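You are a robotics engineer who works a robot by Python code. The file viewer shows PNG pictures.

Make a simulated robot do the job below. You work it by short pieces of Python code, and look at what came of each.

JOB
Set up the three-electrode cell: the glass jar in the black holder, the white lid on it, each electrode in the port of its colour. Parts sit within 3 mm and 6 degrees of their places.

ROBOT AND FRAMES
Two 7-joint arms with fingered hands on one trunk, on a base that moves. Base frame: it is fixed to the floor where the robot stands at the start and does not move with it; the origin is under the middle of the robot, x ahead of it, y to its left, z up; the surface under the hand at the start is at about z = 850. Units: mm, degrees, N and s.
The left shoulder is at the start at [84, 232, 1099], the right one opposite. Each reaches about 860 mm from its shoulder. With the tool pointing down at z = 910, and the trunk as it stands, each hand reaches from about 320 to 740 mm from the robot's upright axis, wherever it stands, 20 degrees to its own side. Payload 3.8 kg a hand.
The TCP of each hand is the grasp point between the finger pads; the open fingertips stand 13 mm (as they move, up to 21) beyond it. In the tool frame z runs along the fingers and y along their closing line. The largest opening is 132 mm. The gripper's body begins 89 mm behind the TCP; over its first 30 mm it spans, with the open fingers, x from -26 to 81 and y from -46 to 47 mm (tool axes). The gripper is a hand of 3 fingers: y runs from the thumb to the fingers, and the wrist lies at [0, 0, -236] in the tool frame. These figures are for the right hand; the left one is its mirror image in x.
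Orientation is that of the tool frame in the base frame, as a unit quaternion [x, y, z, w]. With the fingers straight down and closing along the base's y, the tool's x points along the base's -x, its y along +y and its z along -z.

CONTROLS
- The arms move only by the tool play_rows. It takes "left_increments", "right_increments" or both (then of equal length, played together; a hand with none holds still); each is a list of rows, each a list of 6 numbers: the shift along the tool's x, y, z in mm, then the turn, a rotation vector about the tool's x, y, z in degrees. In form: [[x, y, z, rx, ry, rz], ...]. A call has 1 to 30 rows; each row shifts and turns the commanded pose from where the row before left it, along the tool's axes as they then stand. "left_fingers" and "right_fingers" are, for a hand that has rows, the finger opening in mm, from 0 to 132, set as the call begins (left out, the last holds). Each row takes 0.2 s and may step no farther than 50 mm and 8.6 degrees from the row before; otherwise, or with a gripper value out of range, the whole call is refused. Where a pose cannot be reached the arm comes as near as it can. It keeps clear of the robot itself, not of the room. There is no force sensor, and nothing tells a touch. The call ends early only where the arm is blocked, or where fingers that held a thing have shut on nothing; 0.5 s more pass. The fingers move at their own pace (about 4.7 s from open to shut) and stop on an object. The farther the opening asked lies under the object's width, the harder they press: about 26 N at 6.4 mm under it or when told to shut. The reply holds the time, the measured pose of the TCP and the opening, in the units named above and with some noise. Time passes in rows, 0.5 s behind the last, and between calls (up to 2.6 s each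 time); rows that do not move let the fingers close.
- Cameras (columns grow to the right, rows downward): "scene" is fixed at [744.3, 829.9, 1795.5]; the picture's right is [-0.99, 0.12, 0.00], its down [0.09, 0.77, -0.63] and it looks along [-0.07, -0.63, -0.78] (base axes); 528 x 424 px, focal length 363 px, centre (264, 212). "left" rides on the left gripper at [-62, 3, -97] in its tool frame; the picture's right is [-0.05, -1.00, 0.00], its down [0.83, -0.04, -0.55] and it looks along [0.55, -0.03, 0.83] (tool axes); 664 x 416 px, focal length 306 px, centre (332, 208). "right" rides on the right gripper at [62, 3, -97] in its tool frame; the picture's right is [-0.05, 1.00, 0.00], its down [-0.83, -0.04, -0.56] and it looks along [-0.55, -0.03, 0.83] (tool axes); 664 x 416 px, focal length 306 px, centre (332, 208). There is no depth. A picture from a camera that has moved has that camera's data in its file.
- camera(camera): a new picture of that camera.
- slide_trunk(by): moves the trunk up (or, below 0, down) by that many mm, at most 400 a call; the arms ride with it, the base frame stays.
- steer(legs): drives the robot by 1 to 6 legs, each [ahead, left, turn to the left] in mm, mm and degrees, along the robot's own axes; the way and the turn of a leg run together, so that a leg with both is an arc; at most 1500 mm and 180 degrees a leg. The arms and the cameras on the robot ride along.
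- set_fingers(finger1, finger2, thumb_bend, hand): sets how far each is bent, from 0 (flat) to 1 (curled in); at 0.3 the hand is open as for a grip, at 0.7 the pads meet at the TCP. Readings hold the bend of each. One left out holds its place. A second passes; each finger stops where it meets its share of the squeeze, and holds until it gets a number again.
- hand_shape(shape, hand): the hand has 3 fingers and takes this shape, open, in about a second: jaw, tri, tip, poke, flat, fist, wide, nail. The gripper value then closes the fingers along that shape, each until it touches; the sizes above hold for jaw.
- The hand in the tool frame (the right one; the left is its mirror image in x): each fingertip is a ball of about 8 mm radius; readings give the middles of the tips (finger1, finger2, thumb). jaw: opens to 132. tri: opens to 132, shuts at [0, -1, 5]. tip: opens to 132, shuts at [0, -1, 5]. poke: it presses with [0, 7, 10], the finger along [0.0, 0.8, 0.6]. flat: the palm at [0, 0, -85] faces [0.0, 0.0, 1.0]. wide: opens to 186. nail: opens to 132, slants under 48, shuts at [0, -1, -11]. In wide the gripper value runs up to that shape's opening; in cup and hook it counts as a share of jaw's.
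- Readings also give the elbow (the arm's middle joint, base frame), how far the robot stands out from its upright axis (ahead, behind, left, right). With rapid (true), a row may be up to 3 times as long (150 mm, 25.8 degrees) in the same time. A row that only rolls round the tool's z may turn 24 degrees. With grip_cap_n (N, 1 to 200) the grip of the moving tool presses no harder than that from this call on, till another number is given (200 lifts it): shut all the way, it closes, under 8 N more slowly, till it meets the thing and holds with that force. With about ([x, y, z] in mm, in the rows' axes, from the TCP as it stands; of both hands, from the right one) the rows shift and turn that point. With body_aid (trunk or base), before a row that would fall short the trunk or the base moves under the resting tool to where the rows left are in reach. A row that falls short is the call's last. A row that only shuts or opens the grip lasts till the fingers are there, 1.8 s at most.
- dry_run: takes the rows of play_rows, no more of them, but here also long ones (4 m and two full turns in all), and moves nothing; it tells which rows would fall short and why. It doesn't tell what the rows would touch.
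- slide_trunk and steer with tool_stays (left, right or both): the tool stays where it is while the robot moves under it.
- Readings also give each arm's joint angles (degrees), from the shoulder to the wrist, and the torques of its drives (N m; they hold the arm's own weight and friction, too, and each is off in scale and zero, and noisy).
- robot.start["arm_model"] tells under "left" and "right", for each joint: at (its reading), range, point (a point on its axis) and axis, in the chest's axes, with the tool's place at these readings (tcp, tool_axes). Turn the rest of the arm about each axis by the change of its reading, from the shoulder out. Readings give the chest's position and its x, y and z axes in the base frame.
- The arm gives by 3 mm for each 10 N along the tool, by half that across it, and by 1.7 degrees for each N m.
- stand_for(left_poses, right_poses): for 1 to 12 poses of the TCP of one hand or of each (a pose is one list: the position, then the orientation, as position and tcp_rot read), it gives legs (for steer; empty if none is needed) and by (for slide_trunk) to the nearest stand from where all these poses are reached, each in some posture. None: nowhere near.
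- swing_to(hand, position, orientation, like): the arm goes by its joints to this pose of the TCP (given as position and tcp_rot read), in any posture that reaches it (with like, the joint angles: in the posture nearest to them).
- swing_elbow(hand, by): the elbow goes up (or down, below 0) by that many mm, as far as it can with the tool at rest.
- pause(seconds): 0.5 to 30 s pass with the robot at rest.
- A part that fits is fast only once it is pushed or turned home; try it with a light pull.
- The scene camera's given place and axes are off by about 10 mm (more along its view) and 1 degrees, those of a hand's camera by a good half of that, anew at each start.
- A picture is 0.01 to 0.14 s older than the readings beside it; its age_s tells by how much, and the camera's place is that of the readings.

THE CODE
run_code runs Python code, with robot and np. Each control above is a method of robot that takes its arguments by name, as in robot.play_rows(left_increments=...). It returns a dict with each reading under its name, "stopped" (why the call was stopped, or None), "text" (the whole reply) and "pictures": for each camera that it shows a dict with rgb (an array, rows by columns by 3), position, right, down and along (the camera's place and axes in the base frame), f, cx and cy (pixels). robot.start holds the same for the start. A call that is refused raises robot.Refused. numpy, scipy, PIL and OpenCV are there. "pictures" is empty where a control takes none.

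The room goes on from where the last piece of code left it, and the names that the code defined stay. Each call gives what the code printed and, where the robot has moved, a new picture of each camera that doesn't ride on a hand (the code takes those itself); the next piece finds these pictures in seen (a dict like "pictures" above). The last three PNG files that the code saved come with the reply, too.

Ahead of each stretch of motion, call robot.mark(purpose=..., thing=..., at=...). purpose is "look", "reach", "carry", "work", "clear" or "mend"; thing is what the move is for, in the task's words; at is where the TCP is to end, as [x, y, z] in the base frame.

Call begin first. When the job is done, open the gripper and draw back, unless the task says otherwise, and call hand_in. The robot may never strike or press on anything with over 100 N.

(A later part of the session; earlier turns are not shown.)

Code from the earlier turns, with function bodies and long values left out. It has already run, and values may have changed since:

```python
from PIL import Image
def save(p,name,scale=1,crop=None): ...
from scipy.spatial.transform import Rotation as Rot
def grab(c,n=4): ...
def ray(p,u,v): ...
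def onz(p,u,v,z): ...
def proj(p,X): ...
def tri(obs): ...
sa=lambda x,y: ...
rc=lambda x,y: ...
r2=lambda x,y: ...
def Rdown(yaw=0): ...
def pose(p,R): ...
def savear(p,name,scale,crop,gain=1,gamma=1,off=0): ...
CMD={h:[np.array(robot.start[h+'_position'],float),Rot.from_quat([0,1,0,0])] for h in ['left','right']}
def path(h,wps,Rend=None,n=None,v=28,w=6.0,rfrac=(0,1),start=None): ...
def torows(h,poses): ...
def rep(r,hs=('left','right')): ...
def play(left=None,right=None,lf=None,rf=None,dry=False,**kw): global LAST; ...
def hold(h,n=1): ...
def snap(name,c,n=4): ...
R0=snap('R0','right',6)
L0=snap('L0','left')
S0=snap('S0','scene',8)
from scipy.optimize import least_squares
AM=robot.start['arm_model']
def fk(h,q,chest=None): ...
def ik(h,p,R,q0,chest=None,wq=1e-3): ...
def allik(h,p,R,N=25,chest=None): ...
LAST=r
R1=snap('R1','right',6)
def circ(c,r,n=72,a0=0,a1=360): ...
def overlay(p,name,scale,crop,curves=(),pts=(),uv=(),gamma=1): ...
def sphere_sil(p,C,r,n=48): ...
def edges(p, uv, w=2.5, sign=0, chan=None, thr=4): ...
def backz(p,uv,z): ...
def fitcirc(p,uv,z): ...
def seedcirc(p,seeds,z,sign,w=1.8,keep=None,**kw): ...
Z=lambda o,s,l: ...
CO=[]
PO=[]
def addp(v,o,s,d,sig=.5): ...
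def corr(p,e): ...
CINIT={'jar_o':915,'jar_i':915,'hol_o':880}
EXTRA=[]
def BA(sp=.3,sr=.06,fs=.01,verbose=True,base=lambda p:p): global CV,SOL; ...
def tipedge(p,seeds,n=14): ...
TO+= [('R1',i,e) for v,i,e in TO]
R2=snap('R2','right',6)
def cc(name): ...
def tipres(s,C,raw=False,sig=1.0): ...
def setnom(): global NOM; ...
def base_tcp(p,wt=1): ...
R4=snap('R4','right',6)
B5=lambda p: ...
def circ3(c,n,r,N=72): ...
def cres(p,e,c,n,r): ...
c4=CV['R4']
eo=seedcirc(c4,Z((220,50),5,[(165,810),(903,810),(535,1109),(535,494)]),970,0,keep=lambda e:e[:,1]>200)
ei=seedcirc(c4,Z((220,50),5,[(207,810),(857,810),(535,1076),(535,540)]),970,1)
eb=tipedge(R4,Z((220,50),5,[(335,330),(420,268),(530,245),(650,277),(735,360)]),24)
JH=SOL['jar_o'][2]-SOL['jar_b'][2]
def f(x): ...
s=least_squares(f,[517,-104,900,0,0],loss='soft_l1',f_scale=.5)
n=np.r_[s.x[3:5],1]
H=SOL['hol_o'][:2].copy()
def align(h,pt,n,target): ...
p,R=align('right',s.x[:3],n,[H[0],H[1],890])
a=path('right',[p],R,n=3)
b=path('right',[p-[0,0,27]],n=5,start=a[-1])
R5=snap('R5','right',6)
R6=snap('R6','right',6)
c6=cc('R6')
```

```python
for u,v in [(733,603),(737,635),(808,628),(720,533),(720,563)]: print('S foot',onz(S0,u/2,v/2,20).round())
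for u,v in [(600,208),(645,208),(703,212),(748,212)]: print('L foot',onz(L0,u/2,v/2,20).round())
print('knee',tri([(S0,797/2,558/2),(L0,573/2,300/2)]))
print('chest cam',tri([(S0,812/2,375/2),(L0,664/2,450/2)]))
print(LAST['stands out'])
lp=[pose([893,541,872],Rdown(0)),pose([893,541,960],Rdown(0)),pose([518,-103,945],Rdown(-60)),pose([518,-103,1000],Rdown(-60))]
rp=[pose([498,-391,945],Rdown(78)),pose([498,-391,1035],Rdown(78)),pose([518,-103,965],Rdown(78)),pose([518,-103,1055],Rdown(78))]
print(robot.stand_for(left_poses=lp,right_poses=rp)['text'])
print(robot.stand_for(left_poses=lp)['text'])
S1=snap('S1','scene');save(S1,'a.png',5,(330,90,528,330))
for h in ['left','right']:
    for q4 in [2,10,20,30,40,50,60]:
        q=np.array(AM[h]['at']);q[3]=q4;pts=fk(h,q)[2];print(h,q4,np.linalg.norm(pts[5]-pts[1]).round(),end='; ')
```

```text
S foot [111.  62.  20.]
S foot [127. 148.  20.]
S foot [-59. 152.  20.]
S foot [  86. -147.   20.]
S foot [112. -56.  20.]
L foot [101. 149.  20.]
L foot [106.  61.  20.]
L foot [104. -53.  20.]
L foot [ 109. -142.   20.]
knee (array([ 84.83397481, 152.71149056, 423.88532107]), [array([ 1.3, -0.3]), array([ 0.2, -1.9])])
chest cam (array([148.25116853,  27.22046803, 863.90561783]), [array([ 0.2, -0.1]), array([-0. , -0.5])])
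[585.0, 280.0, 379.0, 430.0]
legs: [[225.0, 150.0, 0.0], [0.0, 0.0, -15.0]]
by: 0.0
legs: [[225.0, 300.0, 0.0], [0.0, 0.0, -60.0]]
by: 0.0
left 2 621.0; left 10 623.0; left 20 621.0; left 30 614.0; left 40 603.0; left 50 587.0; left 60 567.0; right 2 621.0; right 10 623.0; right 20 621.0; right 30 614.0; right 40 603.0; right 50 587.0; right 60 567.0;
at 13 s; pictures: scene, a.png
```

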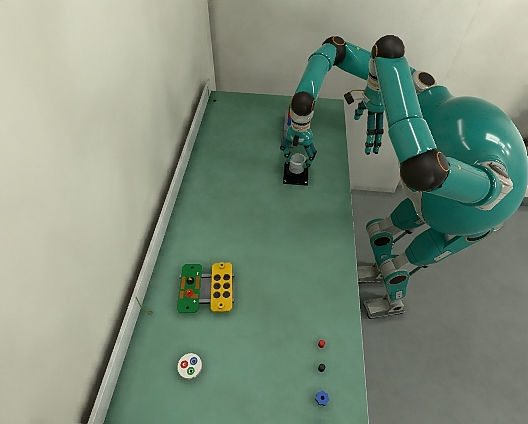

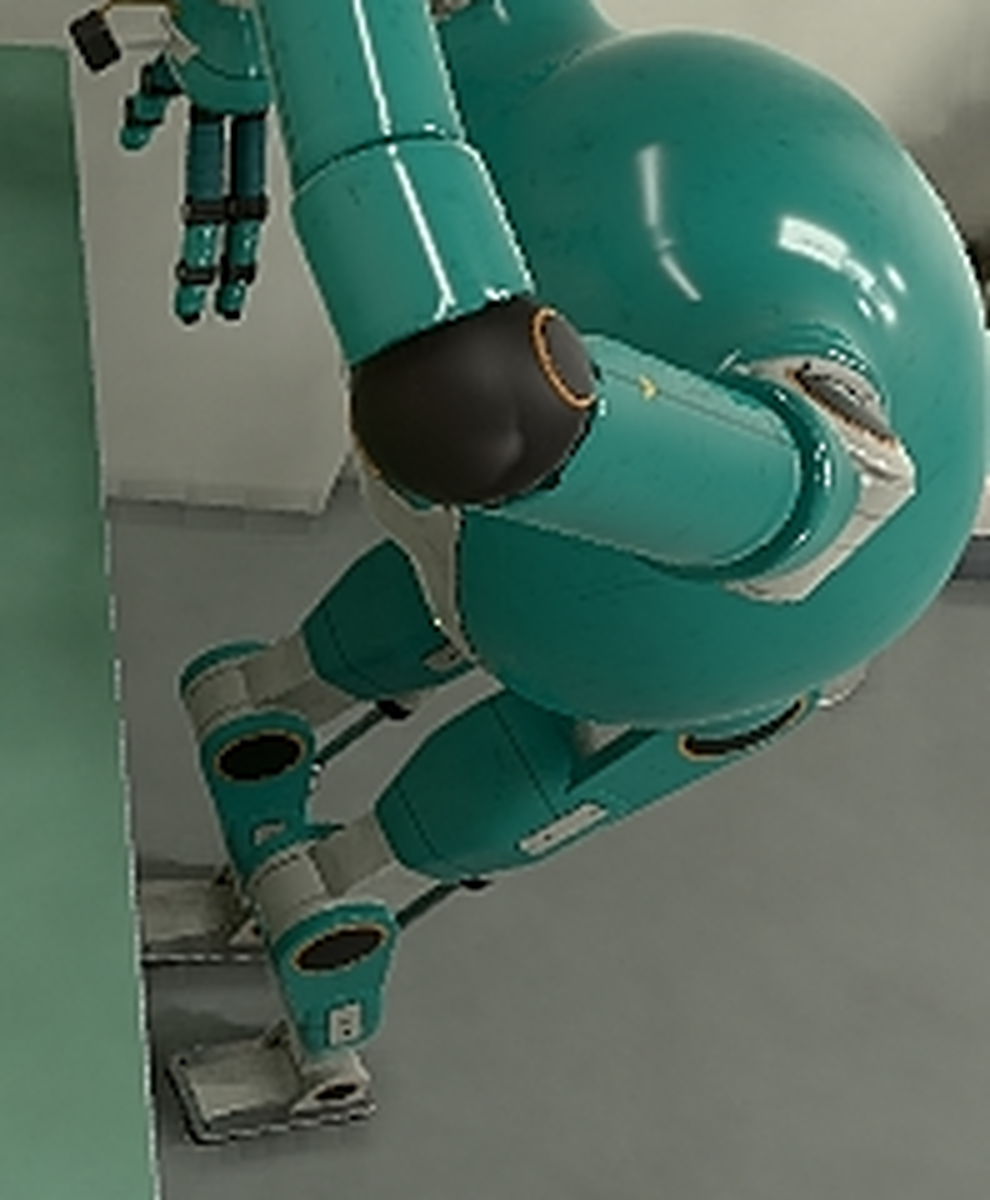

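```python
nn=np.array([.978,-.207]);tt=np.array([.207,.978])
bx=nn*98+tt*275;bh=-25
b0=np.array([0,0]);h0=0
def tocur(p,yaw):
    d=Rot.from_euler('z',h0-bh,degrees=True).apply(np.array(p,float)-[bx[0],bx[1],0])+[b0[0],b0[1],0]
    return d,Rdown(yaw+h0-bh)
print(bx)
LP=[tocur([893,541,990],0),tocur([893,541,868],0),tocur([893,541,990],0),tocur([720,220,1000],0),tocur([518,-103,990],0),tocur([518,-103,940],0)]
RP=[(np.array([518,-104,990.]),Rdown(60)),tocur([507,-346,1030],78),tocur([507,-346,945],78),tocur([498,-391,945],78),tocur([498,-391,1040],78),tocur([518,-103,1060],78),tocur([518,-103,965],78),tocur([518,-103,1060],110)]
for h,PP in [('left',LP),('right',RP)]:
    q=np.array(LAST[h+'_joint angles'])
    for p,R in PP:
        q,e=ik(h,p,R,q,wq=1e-2);print(h,p.round(),q.round(),round(e,1),fk(h,q)[2][3].round())
r=play(left=LP[:1]+LP,right=RP[:2],dry=True)
r=play(right=RP,left=LP[:1],dry=True)
```

```text
[152.769 248.664]
left [547. 578. 990.] [116.  86. -81.  47. -81. 101. -77.] 0.0 [ 268.  489. 1168.]
left [547. 578. 868.] [101.  87. -83.  56. -75.  84. -74.] 0.0 [ 258.  504. 1128.]
left [547. 578. 990.] [116.  86. -82.  47. -81. 100. -77.] 0.0 [ 268.  489. 1168.]
left [ 526.  214. 1000.] [126.  72. -80.  95. -72.  96. -13.] 0.0 [ 322.  428. 1196.]
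left [ 480. -164.  990.] [138.  13. -81.  57. -70.  94.   8.] 0.0 [ 369.  112. 1198.]
left [ 480. -164.  940.] [134.  13. -83.  61. -72.  89.  11.] 0.0 [ 378.  117. 1174.]
right [ 518. -104.  990.] [132.  57. -85.  93. -69.  91.  94.] 0.0 [ 361. -358. 1212.]
right [ 572. -389. 1030.] [127.  80. -85.  71. -74. 102.   7.] 0.0 [ 291. -463. 1199.]
right [ 572. -389.  945.] [119.  82. -87.  79. -75.  90.  10.] 0.0 [ 287. -477. 1172.]
right [ 583. -434.  945.] [118.  81. -88.  70. -75.  91.   1.] 0.0 [ 288. -477. 1168.]
right [ 583. -434. 1040.] [128.  78. -86.  60. -76. 104.  -2.] 0.0 [ 295. -458. 1200.]
right [ 480. -164. 1060.] [139.  69. -84.  99. -63.  98.  48.] 0.0 [ 316. -409. 1242.]
right [ 480. -164.  965.] [130.  70. -88. 108. -70.  87.  51.] 0.0 [ 326. -421. 1207.]
right [ 480. -164. 1060.] [136.  69. -80.  99. -64. 100.  17.] 0.0 [ 321. -410. 1233.]
every row is in reach
left fingertips at the last pose, as now bent (base frame): [[460.0, -92.0, 934.0], [439.0, -102.0, 934.0], [513.0, -232.0, 935.0]]
right fingertips at the last pose, as now bent (base frame): [[544.0, -408.0, 1025.0], [539.0, -385.0, 1025.0], [602.0, -382.0, 1027.0]]
every row is in reach
left fingertips at the last pose, as now bent (base frame): [[527.0, 650.0, 983.0], [505.0, 640.0, 983.0], [579.0, 510.0, 984.0]]
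right fingertips at the last pose, as now bent (base frame): [[466.0, -195.0, 1055.0], [449.0, -178.0, 1055.0], [501.0, -143.0, 1057.0]]
at 13 s; pictures: scene
```

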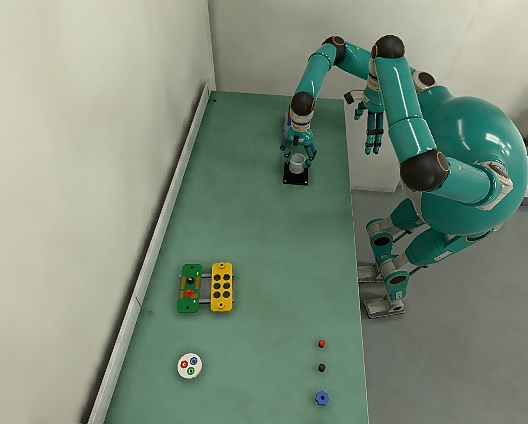

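```python
robot.mark(purpose='clear',thing='glass jar',at=[572,-389,1030])
p0=CMD['right'][0]+[0,0,3.3];a=[(p0,CMD['right'][1])]*3
b=path('right',[p0+[0,0,35],[522,-125,995],[560,-330,1028],RP[1][0]],RP[1][1],n=14,rfrac=(.15,1),start=a[-1])
r=play(right=a+b,rf=68)
R7=snap('R7','right',6);save(R7,'a.png',2)
robot.mark(purpose='reach',thing='white lid',at=[893,541,870])
r=play(left=path('left',[[490,300,1070],LP[0][0]],LP[0][1],n=17),lf=86)
L1=snap('L1','left',6);save(L1,'b.png',2)
```

```text
t 17.1 stopped None base [1.9, -3.2, -0.5] chest [39.9, -1.8, 1081.4]
right [ 571.  -390.6 1031.1] err [-1.4 -1.4  1.1] rot err [0.16 0.02 0.07] grip 67.6
  tips [[12.3, 42.4, 5.3], [-11.5, 42.8, 5.6], [-0.1, -42.8, 4.3]] 
  q [124.9, 79.7, -81.2, 71.0, -76.0, 103.1, 7.2] tq [14.15, 1.94, 5.46, -0.97, -0.07, -0.01, 0.0] elbow [291.4, -462.7, 1192.3]
t 20.9 stopped None base [1.9, -3.2, -0.5] chest [39.6, -1.8, 1082.0]
left [546.7 578.5 988.4] err [-0.6  0.7 -1.6] rot err [-0.02  0.11 -0.29] grip 85.2
  tips [[-12.3, 50.8, 5.8], [12.3, 51.0, 6.2], [0.0, -51.9, 4.2]] 
  q [117.0, 85.9, -84.4, 47.8, -79.1, 99.5, -76.8] tq [12.69, 3.69, 4.19, -1.67, -0.15, -0.22, 0.05] elbow [267.7, 491.7, 1167.5]
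at 21 s; pictures: scene, a.png, b.png
```

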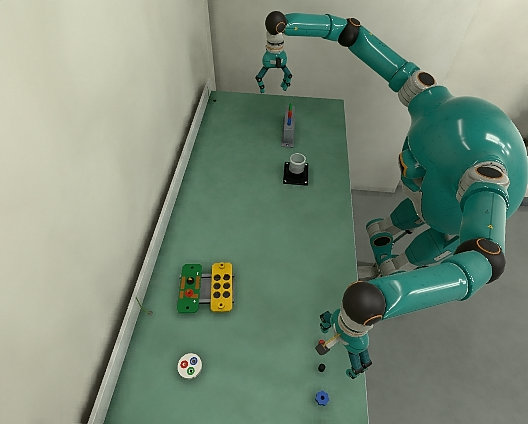

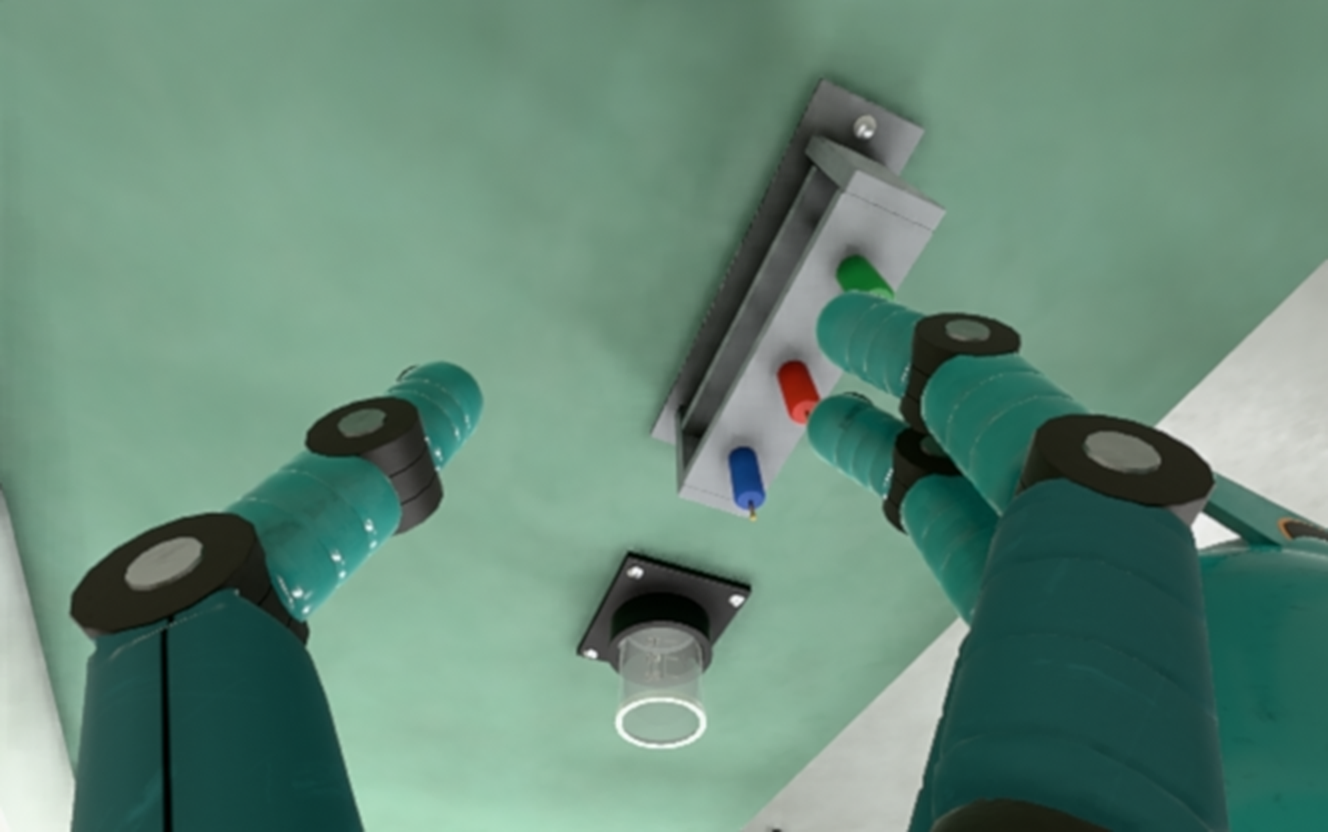

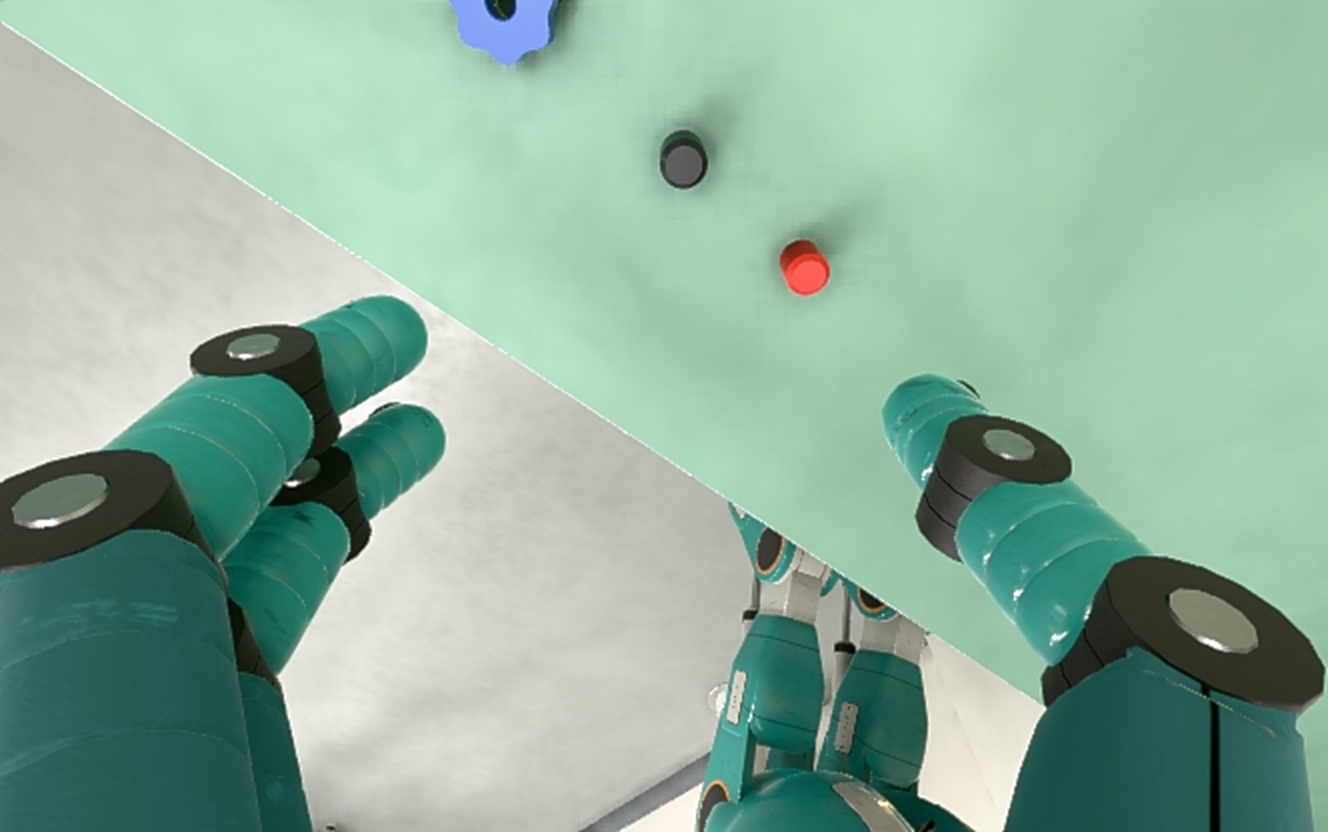

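```python
robot.mark(purpose='reach',thing='white lid',at=[893,541,870])
r=robot.steer(legs=[[96,278,-25]]);LAST=r
print(r['text'])
for h in ['left','right']:
    CMD[h]=[np.array(r[h+'_position']),Rot.from_quat(r[h+'_tcp_rot'])]
    print((CMD[h][1]*Rdown(0).inv()).as_rotvec(degrees=True))
L2=snap('L2','left',6);save(L2,'a.png',2)
R8=snap('R8','right',6);save(R8,'b.png',2)
```

```text
time: 24.0
left_position: [889.0, 540.6, 988.1]
left_tcp_rot: [-0.001, 1.0, 0.0, 0.0]
left_grip_width: 85.2
left_shape: jaw
left_bend: [0.44, 0.44, 0.45]
left_fingertips: [[-12.3, 50.8, 5.8], [12.3, 51.0, 6.2], [0.0, -51.9, 4.2]]
left_joint angles: [117.0, 86.0, -84.4, 47.9, -79.2, 99.4, -76.7]
left_joint torques: [12.07, 3.93, 4.28, -1.62, -0.08, -0.22, 0.05]
left_elbow: [594.5, 578.2, 1167.5]
right_position: [505.1, -347.8, 1029.2]
right_tcp_rot: [-0.631, 0.776, 0.0, 0.0]
right_grip_width: 67.6
right_shape: jaw
right_bend: [0.5, 0.5, 0.49]
right_fingertips: [[12.3, 42.4, 5.3], [-11.5, 42.8, 5.6], [-0.1, -42.8, 4.3]]
right_joint angles: [124.8, 79.7, -81.3, 71.1, -76.1, 103.0, 7.3]
right_joint torques: [14.25, 2.41, 5.43, -1.09, 0.03, 0.04, -0.03]
right_elbow: [216.8, -296.8, 1189.3]
trunk travel left (down, up): [-382.0, 100.0]
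robot x, y, heading: [149.8, 244.0, -24.6]
stands out: [647.0, 280.0, 652.0, 532.0]
chest position: [185.4, 227.3, 1081.3]
chest axes: [[0.8165, -0.3755, -0.4386], [0.418, 0.9084, 0.0005], [0.3982, -0.1838, 0.8987]]
[0.         0.         0.11459152]
[ 0.          0.         78.23217834]
at 24 s; pictures: scene, a.png, b.png
```

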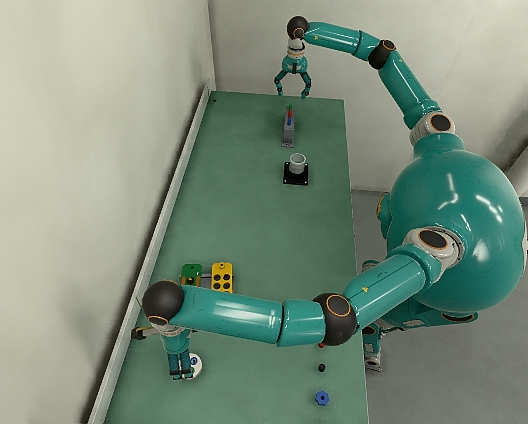

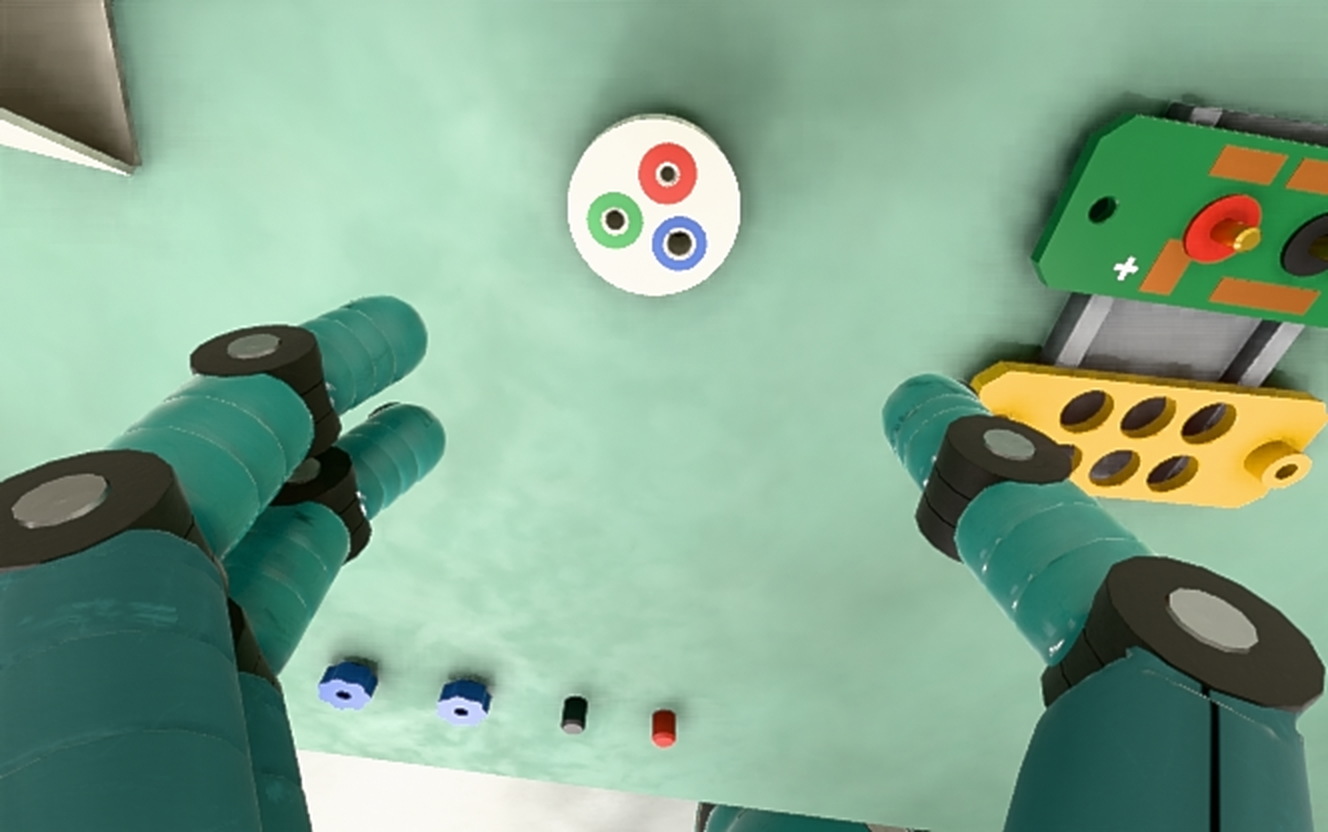

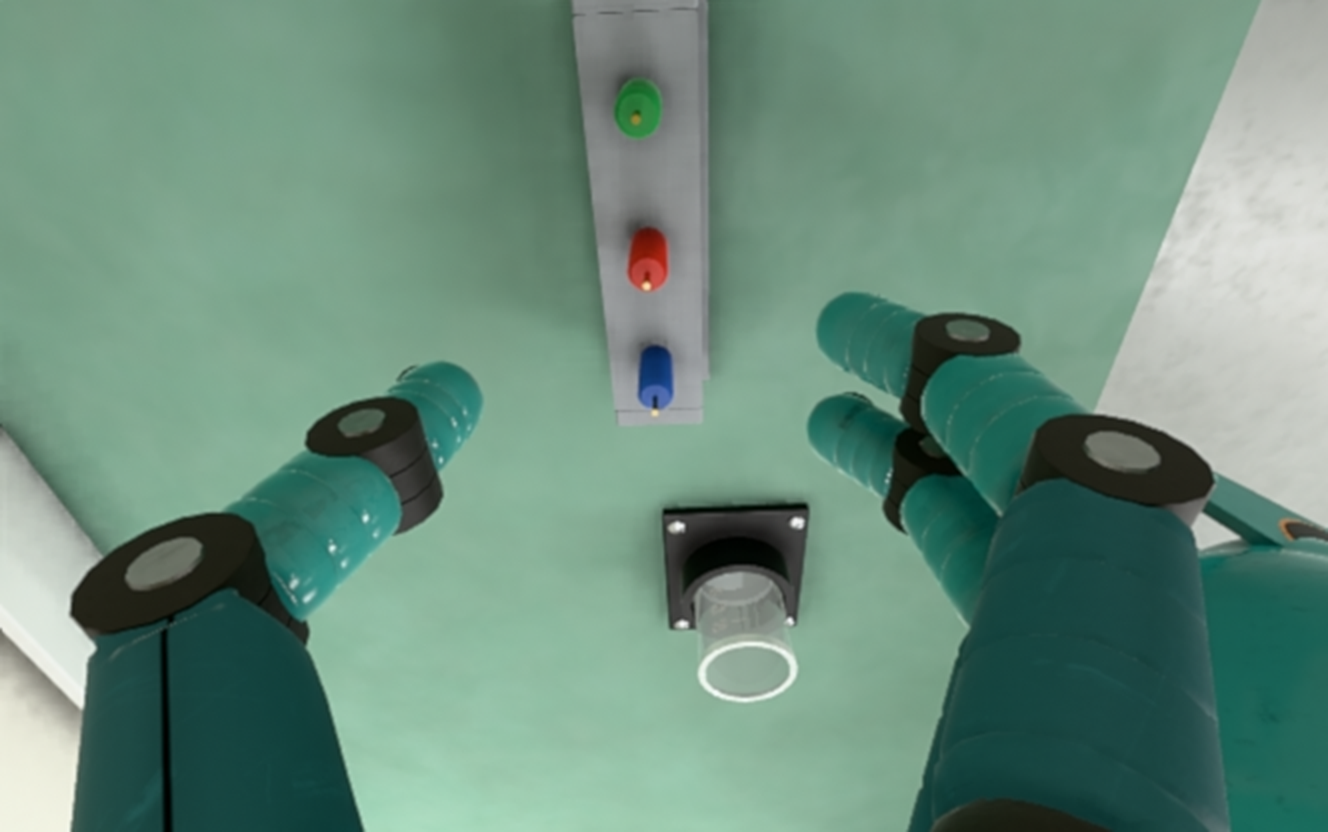

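```python
save(L2,'a.png',10,(275,48,380,156))
def mosaic(items,name,cols=3,scale=12,half=14,gamma=1):
    ims=[]
    for p,(u,v) in items:
        u,v=int(u),int(v);a=(np.clip(p['rgb'],0,255)/255)**gamma*255
        ims.append(Image.fromarray(a.astype(np.uint8)).crop((u-half,v-half,u+half,v+half)).resize((2*half*scale,)*2,Image.LANCZOS))
    W=2*half*scale;M=Image.new('RGB',(W*cols,W*((len(ims)-1)//cols+1)))
    for i,im in enumerate(ims): M.paste(im,(W*(i%cols),W*(i//cols)))
    M.save(name)
    def back(x,y):
        i=int(y//W)*cols+int(x//W);u,v=items[i][1];return np.array([int(u)-half+x%W/scale,int(v)-half+y%W/scale])
    return back
mb=mosaic([(L1,(342,80)),(L1,(403,135)),(L2,(287,358)),(L2,(332,364)),(S0,(321,367)),(S0,(321,343))],'b.png',half=16)
save(R8,'c.png',6,(270,0,380,220))
c8=cc('R8')
for k in ['h1','h2','h3','h4','cap_b','cap_r','pin_r']: print(k,proj(c8,SOL[k]).round(1)*2)
```

```text
h1 [675.6 530.8]
h2 [794.6 526.2]
h3 [680.  628.2]
h4 [784.8 624.4]
cap_b [651.8 402.8]
cap_r [643.8 279.4]
pin_r [650.8 294.6]
at 24 s; pictures: a.png, b.png, c.png
```

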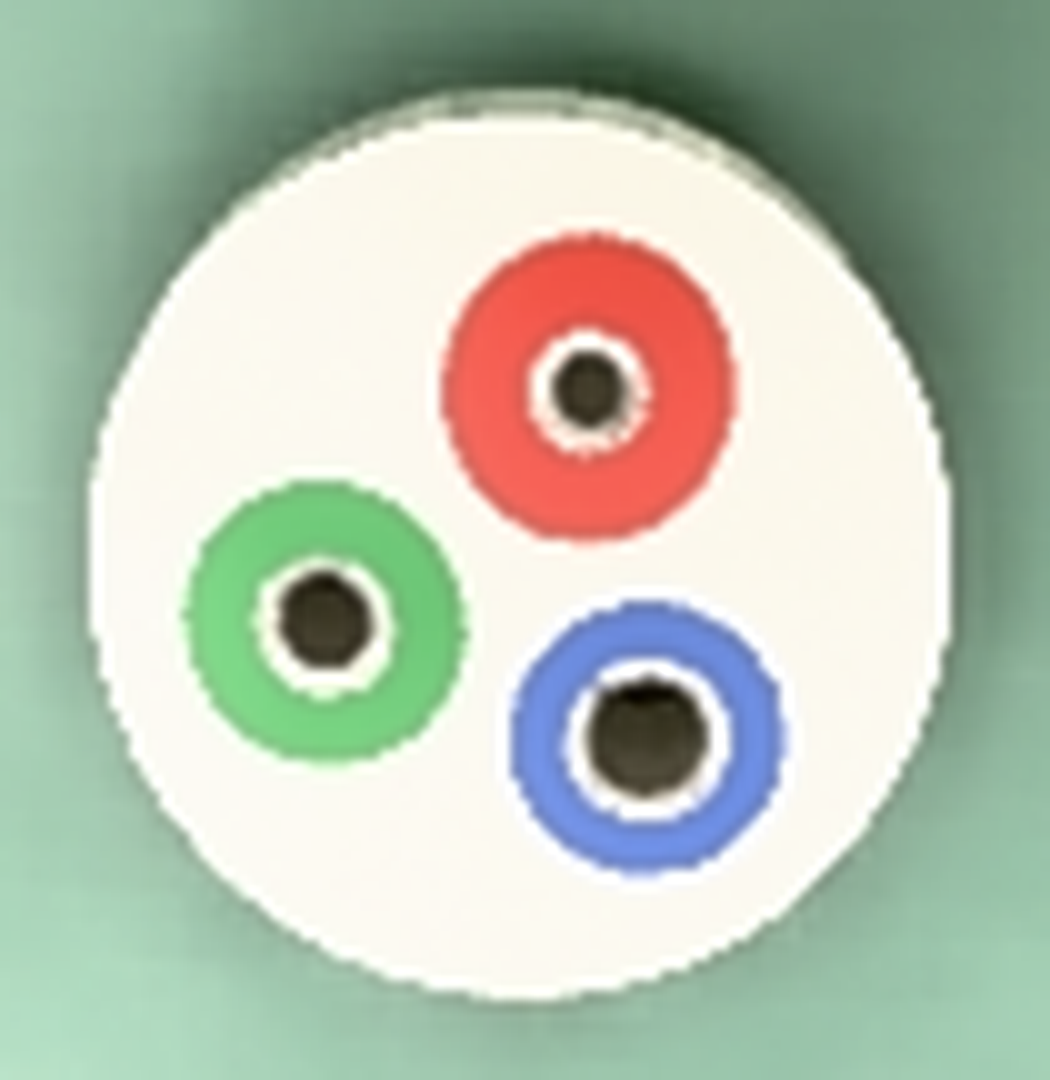

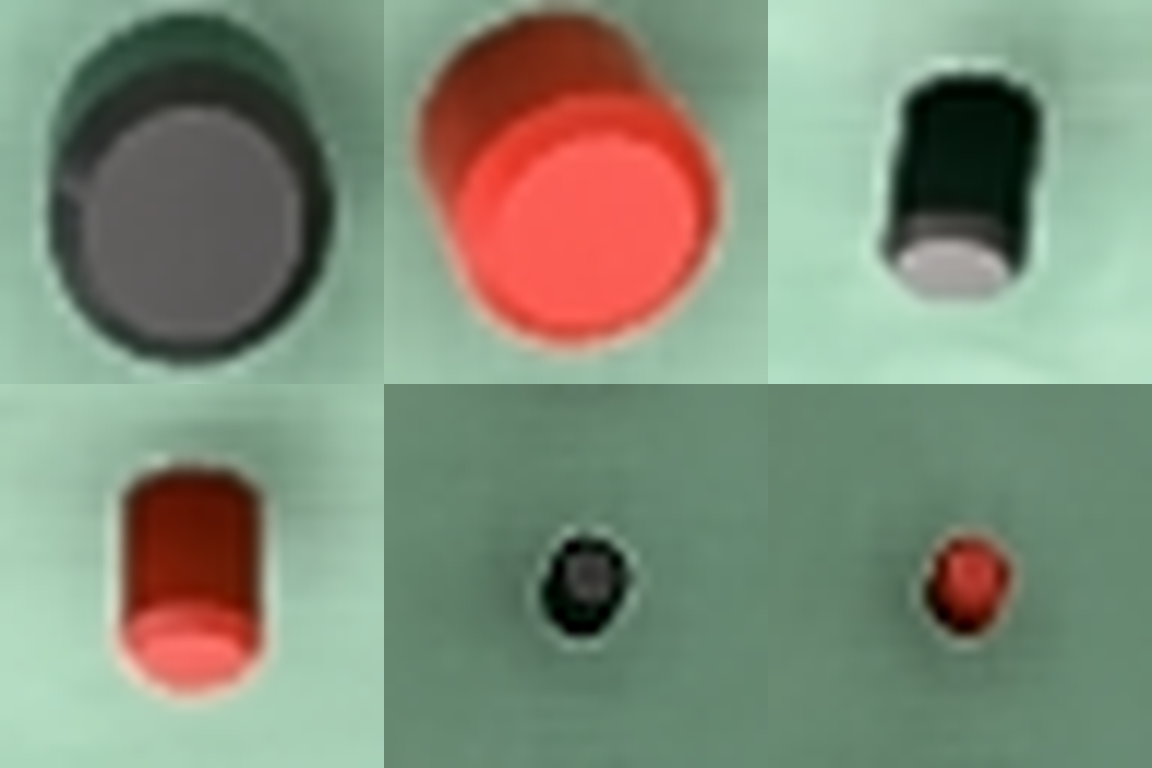

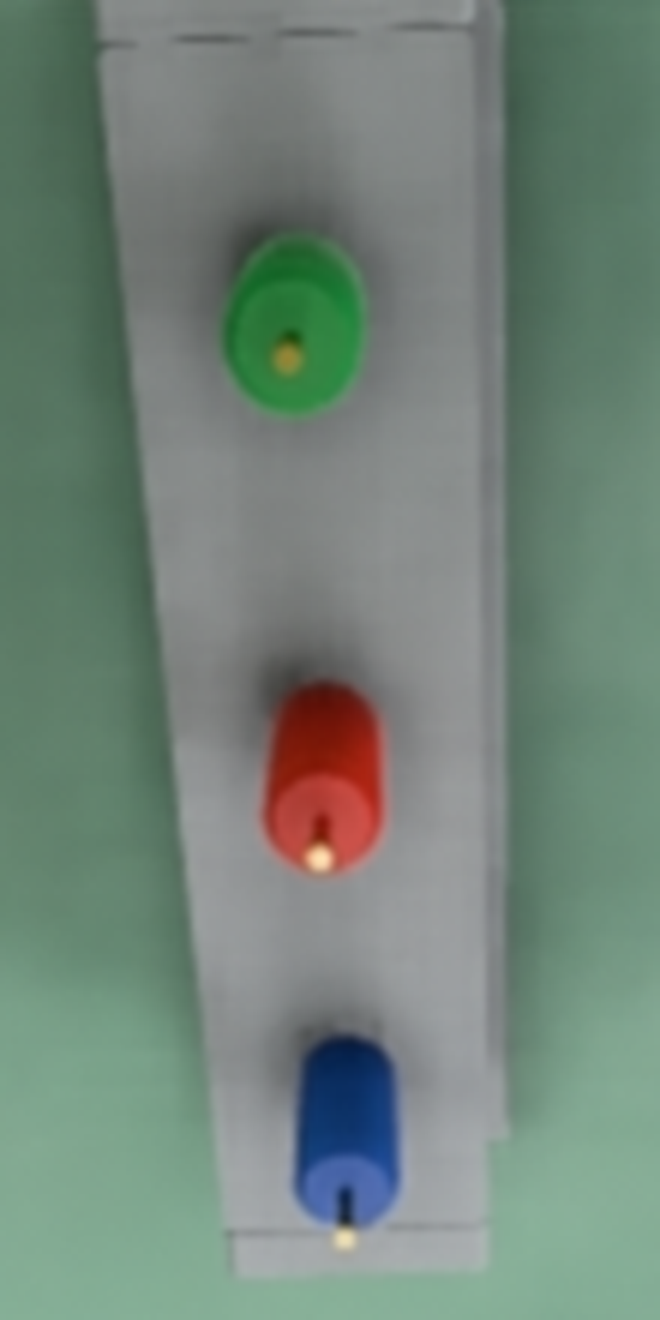

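```python
for v,k,x in [('L1','k_black',(191,222)),('L1','k_red',(591,229)),('L2','k_black',(951,269)),('L2','k_red',(191,665)),('S0','k_black',(589,575)),('S0','k_red',(972,573))]:
    PO.append((v,k,mb(*x),.4))
addp('R8',(270,0),6,{'pin_g':(287,358),'pin_r':(319,858),'pin_b':(344,1238),'cap_g':(291,338),'cap_r':(321,820),'cap_b':(346,1192),'rt1':(489,1269),'rt2':(235,1279)})
addp('L2',(275,48),10,{'lp_r':(589,390),'lp_g':(325,624),'lp_b':(647,739)})
addp('S0',(160,335),12,{'lp_r':(290,351),'lp_g':(369,431),'lp_b':(404,313)})
m7=mosaic([(R7,(318,286)),(R7,(368,300)),(R7,(296,327)),(R7,(376,255)),(R7,(339,248)),(R7,(472,105)),(R7,(428,85)),(R7,(462,65)),(R7,(404,206))],'a.png')
m8=mosaic([(R8,(338,263)),(R8,(398,261)),(R8,(341,312)),(R8,(395,311))],'b.png',cols=2)
```

```text
at 24 s; pictures: a.png, b.png
```

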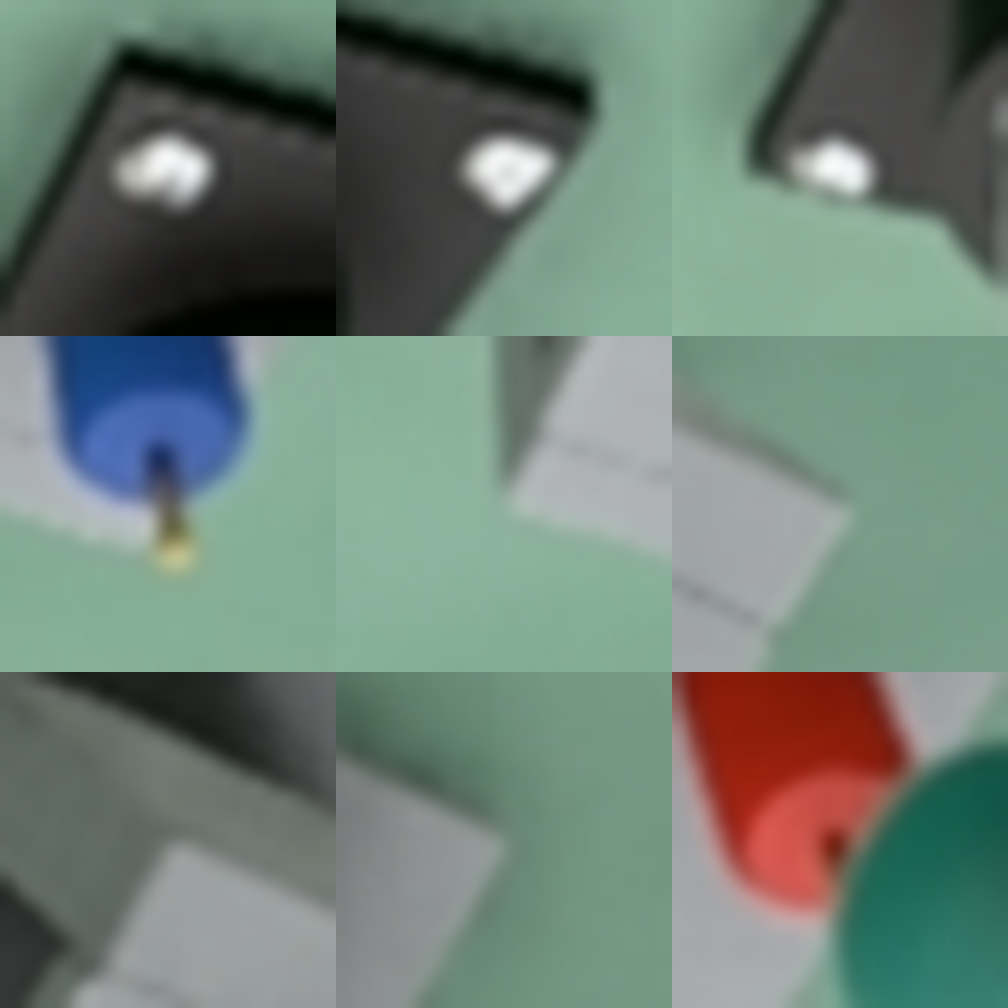

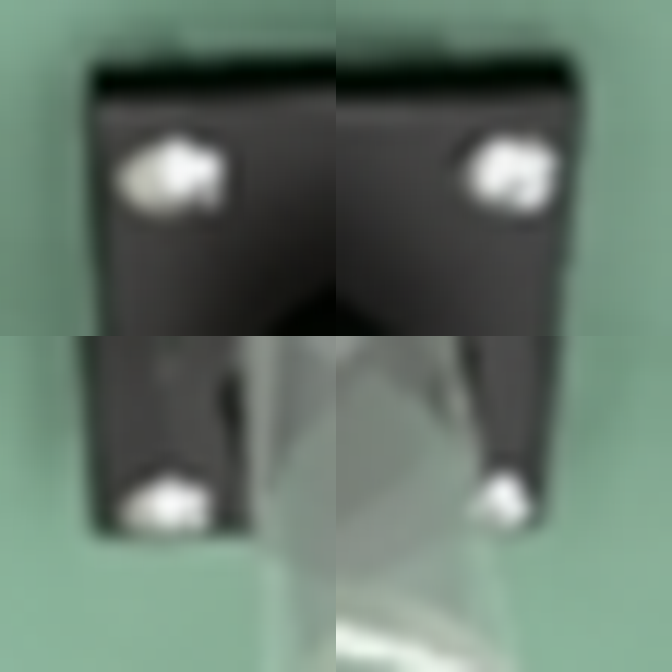

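```python
for k,x in {'h1':(163,172),'h2':(509,173),'h3':(830,168),'hc1':(122,42),'hc2':(593,78),'cap_b':(160,448),'pin_b':(174,552),'rt2':(505,510),'rt3':(855,510),'rt4':(174,839),'rb3':(508,840),'cap_r':(833,842)}.items(): PO.append(('R7',k,m7(*x),.5))
for k,x in {'h1':(171,176),'h2':(511,175),'h3':(166,503),'hc1':(91,62),'hc2':(574,55)}.items(): PO.append(('R8',k,m8(*x),.5))
addp('R5',(200,20),5,{'h1':(125,367),'h2':(800,73),'h3':(497,1044)})
CINIT['jar2_o']=930;CINIT['jar2_i']=930;CINIT['lid']=872
CO.append(('R7','jar2_o',seedcirc(cc('R7'),Z((0,0),2,[(615,722),(707,722),(661,697),(661,748)]),930,-1,w=1.3,keep=lambda e:e[:,1]>357)))
CO.append(('R7','jar2_i',seedcirc(cc('R7'),Z((0,0),2,[(622,722),(700,722),(661,702),(661,743)]),930,1,w=1.3)))
CO.append(('R8','jar2_o',seedcirc(cc('R8'),Z((0,0),2,[(698,671),(798,669),(748,641),(748,701)]),930,-1,w=1.3,keep=lambda e:e[:,1]>331)))
CO.append(('R8','jar2_i',seedcirc(cc('R8'),Z((0,0),2,[(705,671),(791,669),(748,647),(748,696)]),930,1,w=1.3)))
CO.append(('L2','lid',seedcirc(L2,Z((275,48),10,[(88,550),(953,550),(520,1001),(520,114)]),872,-1,w=1.3)))
TO.append(('L2',0,tipedge(L2,Z((0,0),2,[(385,295),(405,300),(422,317),(428,340),(420,362)]))))
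TO.append(('L2',1,tipedge(L2,Z((0,0),2,[(408,403),(428,408),(441,422),(445,440),(438,460)]))))
TO.append(('L2',2,tipedge(L2,Z((0,0),2,[(925,374),(905,380),(889,394),(882,412),(884,430)]))))
TO.append(('L0',0,tipedge(L0,Z((0,0),2,[(240,289),(265,292),(287,307),(297,328),(294,348)]))))
TO.append(('L0',1,tipedge(L0,Z((0,0),2,[(280,400),(300,402),(320,415),(328,435),(326,452)]))))
TO.append(('L0',2,tipedge(L0,Z((0,0),2,[(1052,379),(1025,384),(1005,399),(995,422),(997,440)]))))
CO.append(('L0','jar_i',tipedge(L0,Z((560,0),8,[(800,50),(650,190),(555,360),(590,460),(680,488),(800,445)]),30)))
CO.append(('L0','jar_b',tipedge(L0,Z((560,0),8,[(300,30),(200,130),(140,260),(140,350),(190,425)]),20)))
EXTRA.append(lambda s,C:np.r_[(s['jar2_o'][:3]-s['jar2_i'][:3])/.15,(s['lp_r'][2]-s['lid'][2])/.5,(s['lp_g'][2]-s['lid'][2])/.5,(s['lp_b'][2]-s['lid'][2])/.5,(s['k_red'][2]-s['k_black'][2])/.3,(s['rt3'][2]-s['rt1'][2])/.2,(s['rt4'][2]-s['rt1'][2])/.2])
setnom()
BA(sp=.5,sr=.08,base=B5)
for a in tipres(SOL,CV,True): print(a.round(1))
```

```text
circle [ 515.47 -100.05   27.64] med 0.16 46
circle [ 515.66 -100.71   23.45] med 0.18 72
circle [ 516.13 -105.31   27.34] med 0.11 45
circle [ 516.01 -105.78   23.33] med 0.12 72
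circle [891.14 543.77  29.86] med 0.12 72
left [-62.01   3.16 -97.16]
right [ 62.01   3.16 -97.16]
cost 126.0
m_left [ 1.58 -1.88  0.61  0.27 -0.18  0.34 -0.  ] +- [0.5 0.5 0.6 0.2 0.2 0.1 0. ]
m_right [ 3.08  1.19 -8.69  0.27  0.21  0.03 -0.  ] +- [0.3 0.3 0.5 0.1 0.1 0.1 0. ]
m_scene [ -0.5   -4.26 -10.66   0.04  -0.07  -0.48  -0.  ] +- [6.4 6.2 3.  0.3 0.3 0.3 0. ]
v_L0 [-0.21 -0.24 -0.11  0.02 -0.01 -0.05] +- [0.5 0.5 0.5 0.1 0.1 0.1]
v_L1 [-0.13 -0.14 -0.04  0.01 -0.01 -0.  ] +- [0.5 0.5 0.5 0.1 0.1 0.1]
v_L2 [ 0.16  0.1   0.05 -0.01  0.02 -0.  ] +- [0.5 0.5 0.5 0.1 0.1 0.1]
v_R0 [ 0.03  0.12 -0.08 -0.01  0.01  0.01] +- [0.4 0.4 0.4 0.1 0.1 0.1]
v_R1 [ 0.15 -0.09 -0.38 -0.1  -0.01 -0.02] +- [0.3 0.3 0.3 0.1 0.1 0.1]
v_R2 [0.24 0.08 0.24 0.08 0.   0.01] +- [0.3 0.3 0.3 0.1 0.1 0.1]
v_R4 [-0.25 -0.26 -0.13  0.03 -0.02 -0.  ] +- [0.4 0.4 0.4 0.1 0.1 0.1]
v_R5 [ 0.22 -0.52 -0.22  0.04  0.02  0.  ] +- [0.4 0.4 0.4 0.1 0.1 0.1]
v_R7 [-0.22 -0.3   0.4   0.08 -0.01 -0.  ] +- [0.4 0.4 0.4 0.1 0.1 0.1]
v_R8 [-0.21  0.54 -0.14 -0.09 -0.03  0.01] +- [0.4 0.4 0.4 0.1 0.1 0.1]
v_S0 [-0. -0. -0.  0. -0. -0.] +- [0. 0. 0. 0. 0. 0.]
cap_b [ 516.96 -302.82  952.12] +- [0.4 0.3 0.6]
cap_g [ 498.21 -391.17  952.2 ] +- [0.5 0.4 1. ]
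cap_r [ 507.67 -346.99  951.88] +- [0.4 0.4 0.7]
h1 [ 543.68 -155.69  861.47] +- [0.4 0.4 0.8]
h2 [ 472.86 -140.88  861.47] +- [0.4 0.4 0.8]
h3 [562.74 -65.57 861.44] +- [0.5 0.6 0.8]
h4 [491.89 -50.91 861.46] +- [0.6 0.7 0.8]
hc1 [ 549.73 -165.08  852.97] +- [0.6 0.6 0.9]
hc2 [ 463.5  -147.35  852.94] +- [0.4 0.6 0.9]
k_black [568.62 581.44 868.7 ] +- [0.8 0.6 1.6]
k_red [555.88 522.68 868.76] +- [0.8 0.7 1.6]
lp_b [883.91 533.22 869.83] +- [1.4 0.7 4.2]
lp_g [890.84 556.04 869.84] +- [1.3 0.7 4.2]
lp_r [907.16 538.54 869.85] +- [1.1 0.7 4.2]
pin_b [ 517.06 -302.9   961.86] +- [0.4 0.5 0.8]
pin_g [ 498.28 -390.91  962.24] +- [0.5 0.4 0.9]
pin_r [ 507.61 -346.98  961.9 ] +- [0.4 0.4 0.8]
rb1 [ 502.18 -249.41  856.4 ] +- [1.1 0.7 2. ]
rb3 [ 463.93 -434.53  855.08] +- [0.6 0.5 1.1]
rs1 [ 504.12 -276.39  923.47] +- [2.  0.7 2.9]
rs2 [ 534.38 -283.88  928.23] +- [3.1 0.7 3.6]
rt1 [ 505.7  -269.15  923.65] +- [0.4 0.4 0.7]
rt2 [ 540.26 -275.95  923.65] +- [0.4 0.4 0.7]
rt3 [ 474.52 -417.21  923.62] +- [0.5 0.5 0.7]
rt4 [ 509.3  -424.47  923.67] +- [0.5 0.5 0.7]
jar_o [ 427.95 -258.58  922.57   27.11] +- [0.3 0.3 0.7 0.1]
jar_i [ 427.89 -258.7   922.59   23.84] +- [0.3 0.3 0.7 0.1]
hol_o [ 517.75 -103.23  883.66   35.11] +- [0.4 0.5 0.7 0.1]
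jar_b [ 428.01 -258.58  854.07   26.82] +- [0.3 0.3 0.9 0.2]
jar2_o [ 517.6  -103.85  930.77   27.47] +- [0.4 1.3 1.1 0.2]
jar2_i [ 517.61 -103.93  930.6    23.32] +- [0.4 1.3 1.  0.1]
lid [893.84 542.6  869.84  29.81] +- [1.2 0.6 4.2 0.6]
bad []
[7.5 7.4 7.2 7.2 7.4 7.3 7.3 7.3 7.4 7.3 7.2 7.2 7.2 7. ]
[7.6 7.8 8.  8.  8.  8.1 8.1 8.1 8.  8.1 8.1 8.1 8.2 8.3]
[8.1 8.  7.9 7.8 7.5 7.4 7.4 7.2 7.3 7.1 7.1 7.1 7.1 7.4]
[7.5 7.4 7.2 7.2 7.4 7.3 7.3 7.3 7.4 7.3 7.2 7.2 7.2 7. ]
[7.6 7.8 8.  8.  8.  8.1 8.1 8.1 8.  8.1 8.1 8.1 8.2 8.3]
[8.1 8.  7.9 7.8 7.5 7.4 7.4 7.2 7.3 7.1 7.1 7.1 7.1 7.4]
[7.8 7.7 7.6 7.7 7.6 7.6 7.5 7.4 7.4 7.3 7.4 7.3 7.1 7. ]
[7.3 7.3 7.1 7.  7.  7.  7.  7.  7.  7.  7.1 7.  7.  7.2]
[8.4 8.2 8.1 8.  7.9 7.9 7.8 7.8 7.7 7.8 7.7 7.7 7.6 8.1]
[6.7 6.9 6.8 6.9 7.1 7.2 7.3 7.4 7.6 7.8 7.9 8.  8.2 8.3]
[7.5 7.4 7.5 7.6 7.5 7.4 7.5 7.5 7.5 7.6 7.6 7.5 7.6 7.6]
[8.2 7.9 7.8 7.7 7.4 7.4 7.2 7.3 7.3 7.4 7.5 7.4 7.3 7.6]
[7.3 7.6 7.5 7.4 7.5 7.3 7.3 7.2 7.3 7.3 7.4 7.2 7.3 7.5]
[7.9 7.9 7.9 7.8 7.9 7.8 7.8 7.8 7.7 7.8 7.6 7.5 7.6 7.6]
[8.8 8.6 8.5 8.3 8.  8.  7.9 7.8 7.7 7.8 7.5 7.6 7.6 7.7]
at 24 s; pictures: none, as the robot has not moved
```

```python
robot.mark(purpose='reach',thing='white lid',at=[893.8,542.4,871])
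r=play(left=path('left',[[893.8,542.4,892]],Rdown(0),n=7),lf=76)
L3=snap('L3','left',6);save(L3,'a.png',2);save(L3,'b.png',6,(240,90,420,260))
```

```text
t 25.8 stopped None base [150.0, 244.2, -24.6] chest [186.3, 228.2, 1081.7]
left [894.1 543.9 892.3] err [0.3 1.5 0.3] rot err [0.   0.   0.11] grip 75.7
  tips [[-11.4, 45.9, 7.5], [11.8, 44.8, 6.0], [-0.5, -46.8, 4.6]] 
  q [104.4, 86.4, -84.3, 53.1, -75.1, 87.0, -75.1] tq [12.01, 6.76, 4.62, -2.06, -0.07, -0.22, 0.05] elbow [599.7, 592.8, 1136.1]
at 26 s; pictures: scene, a.png, b.png
```

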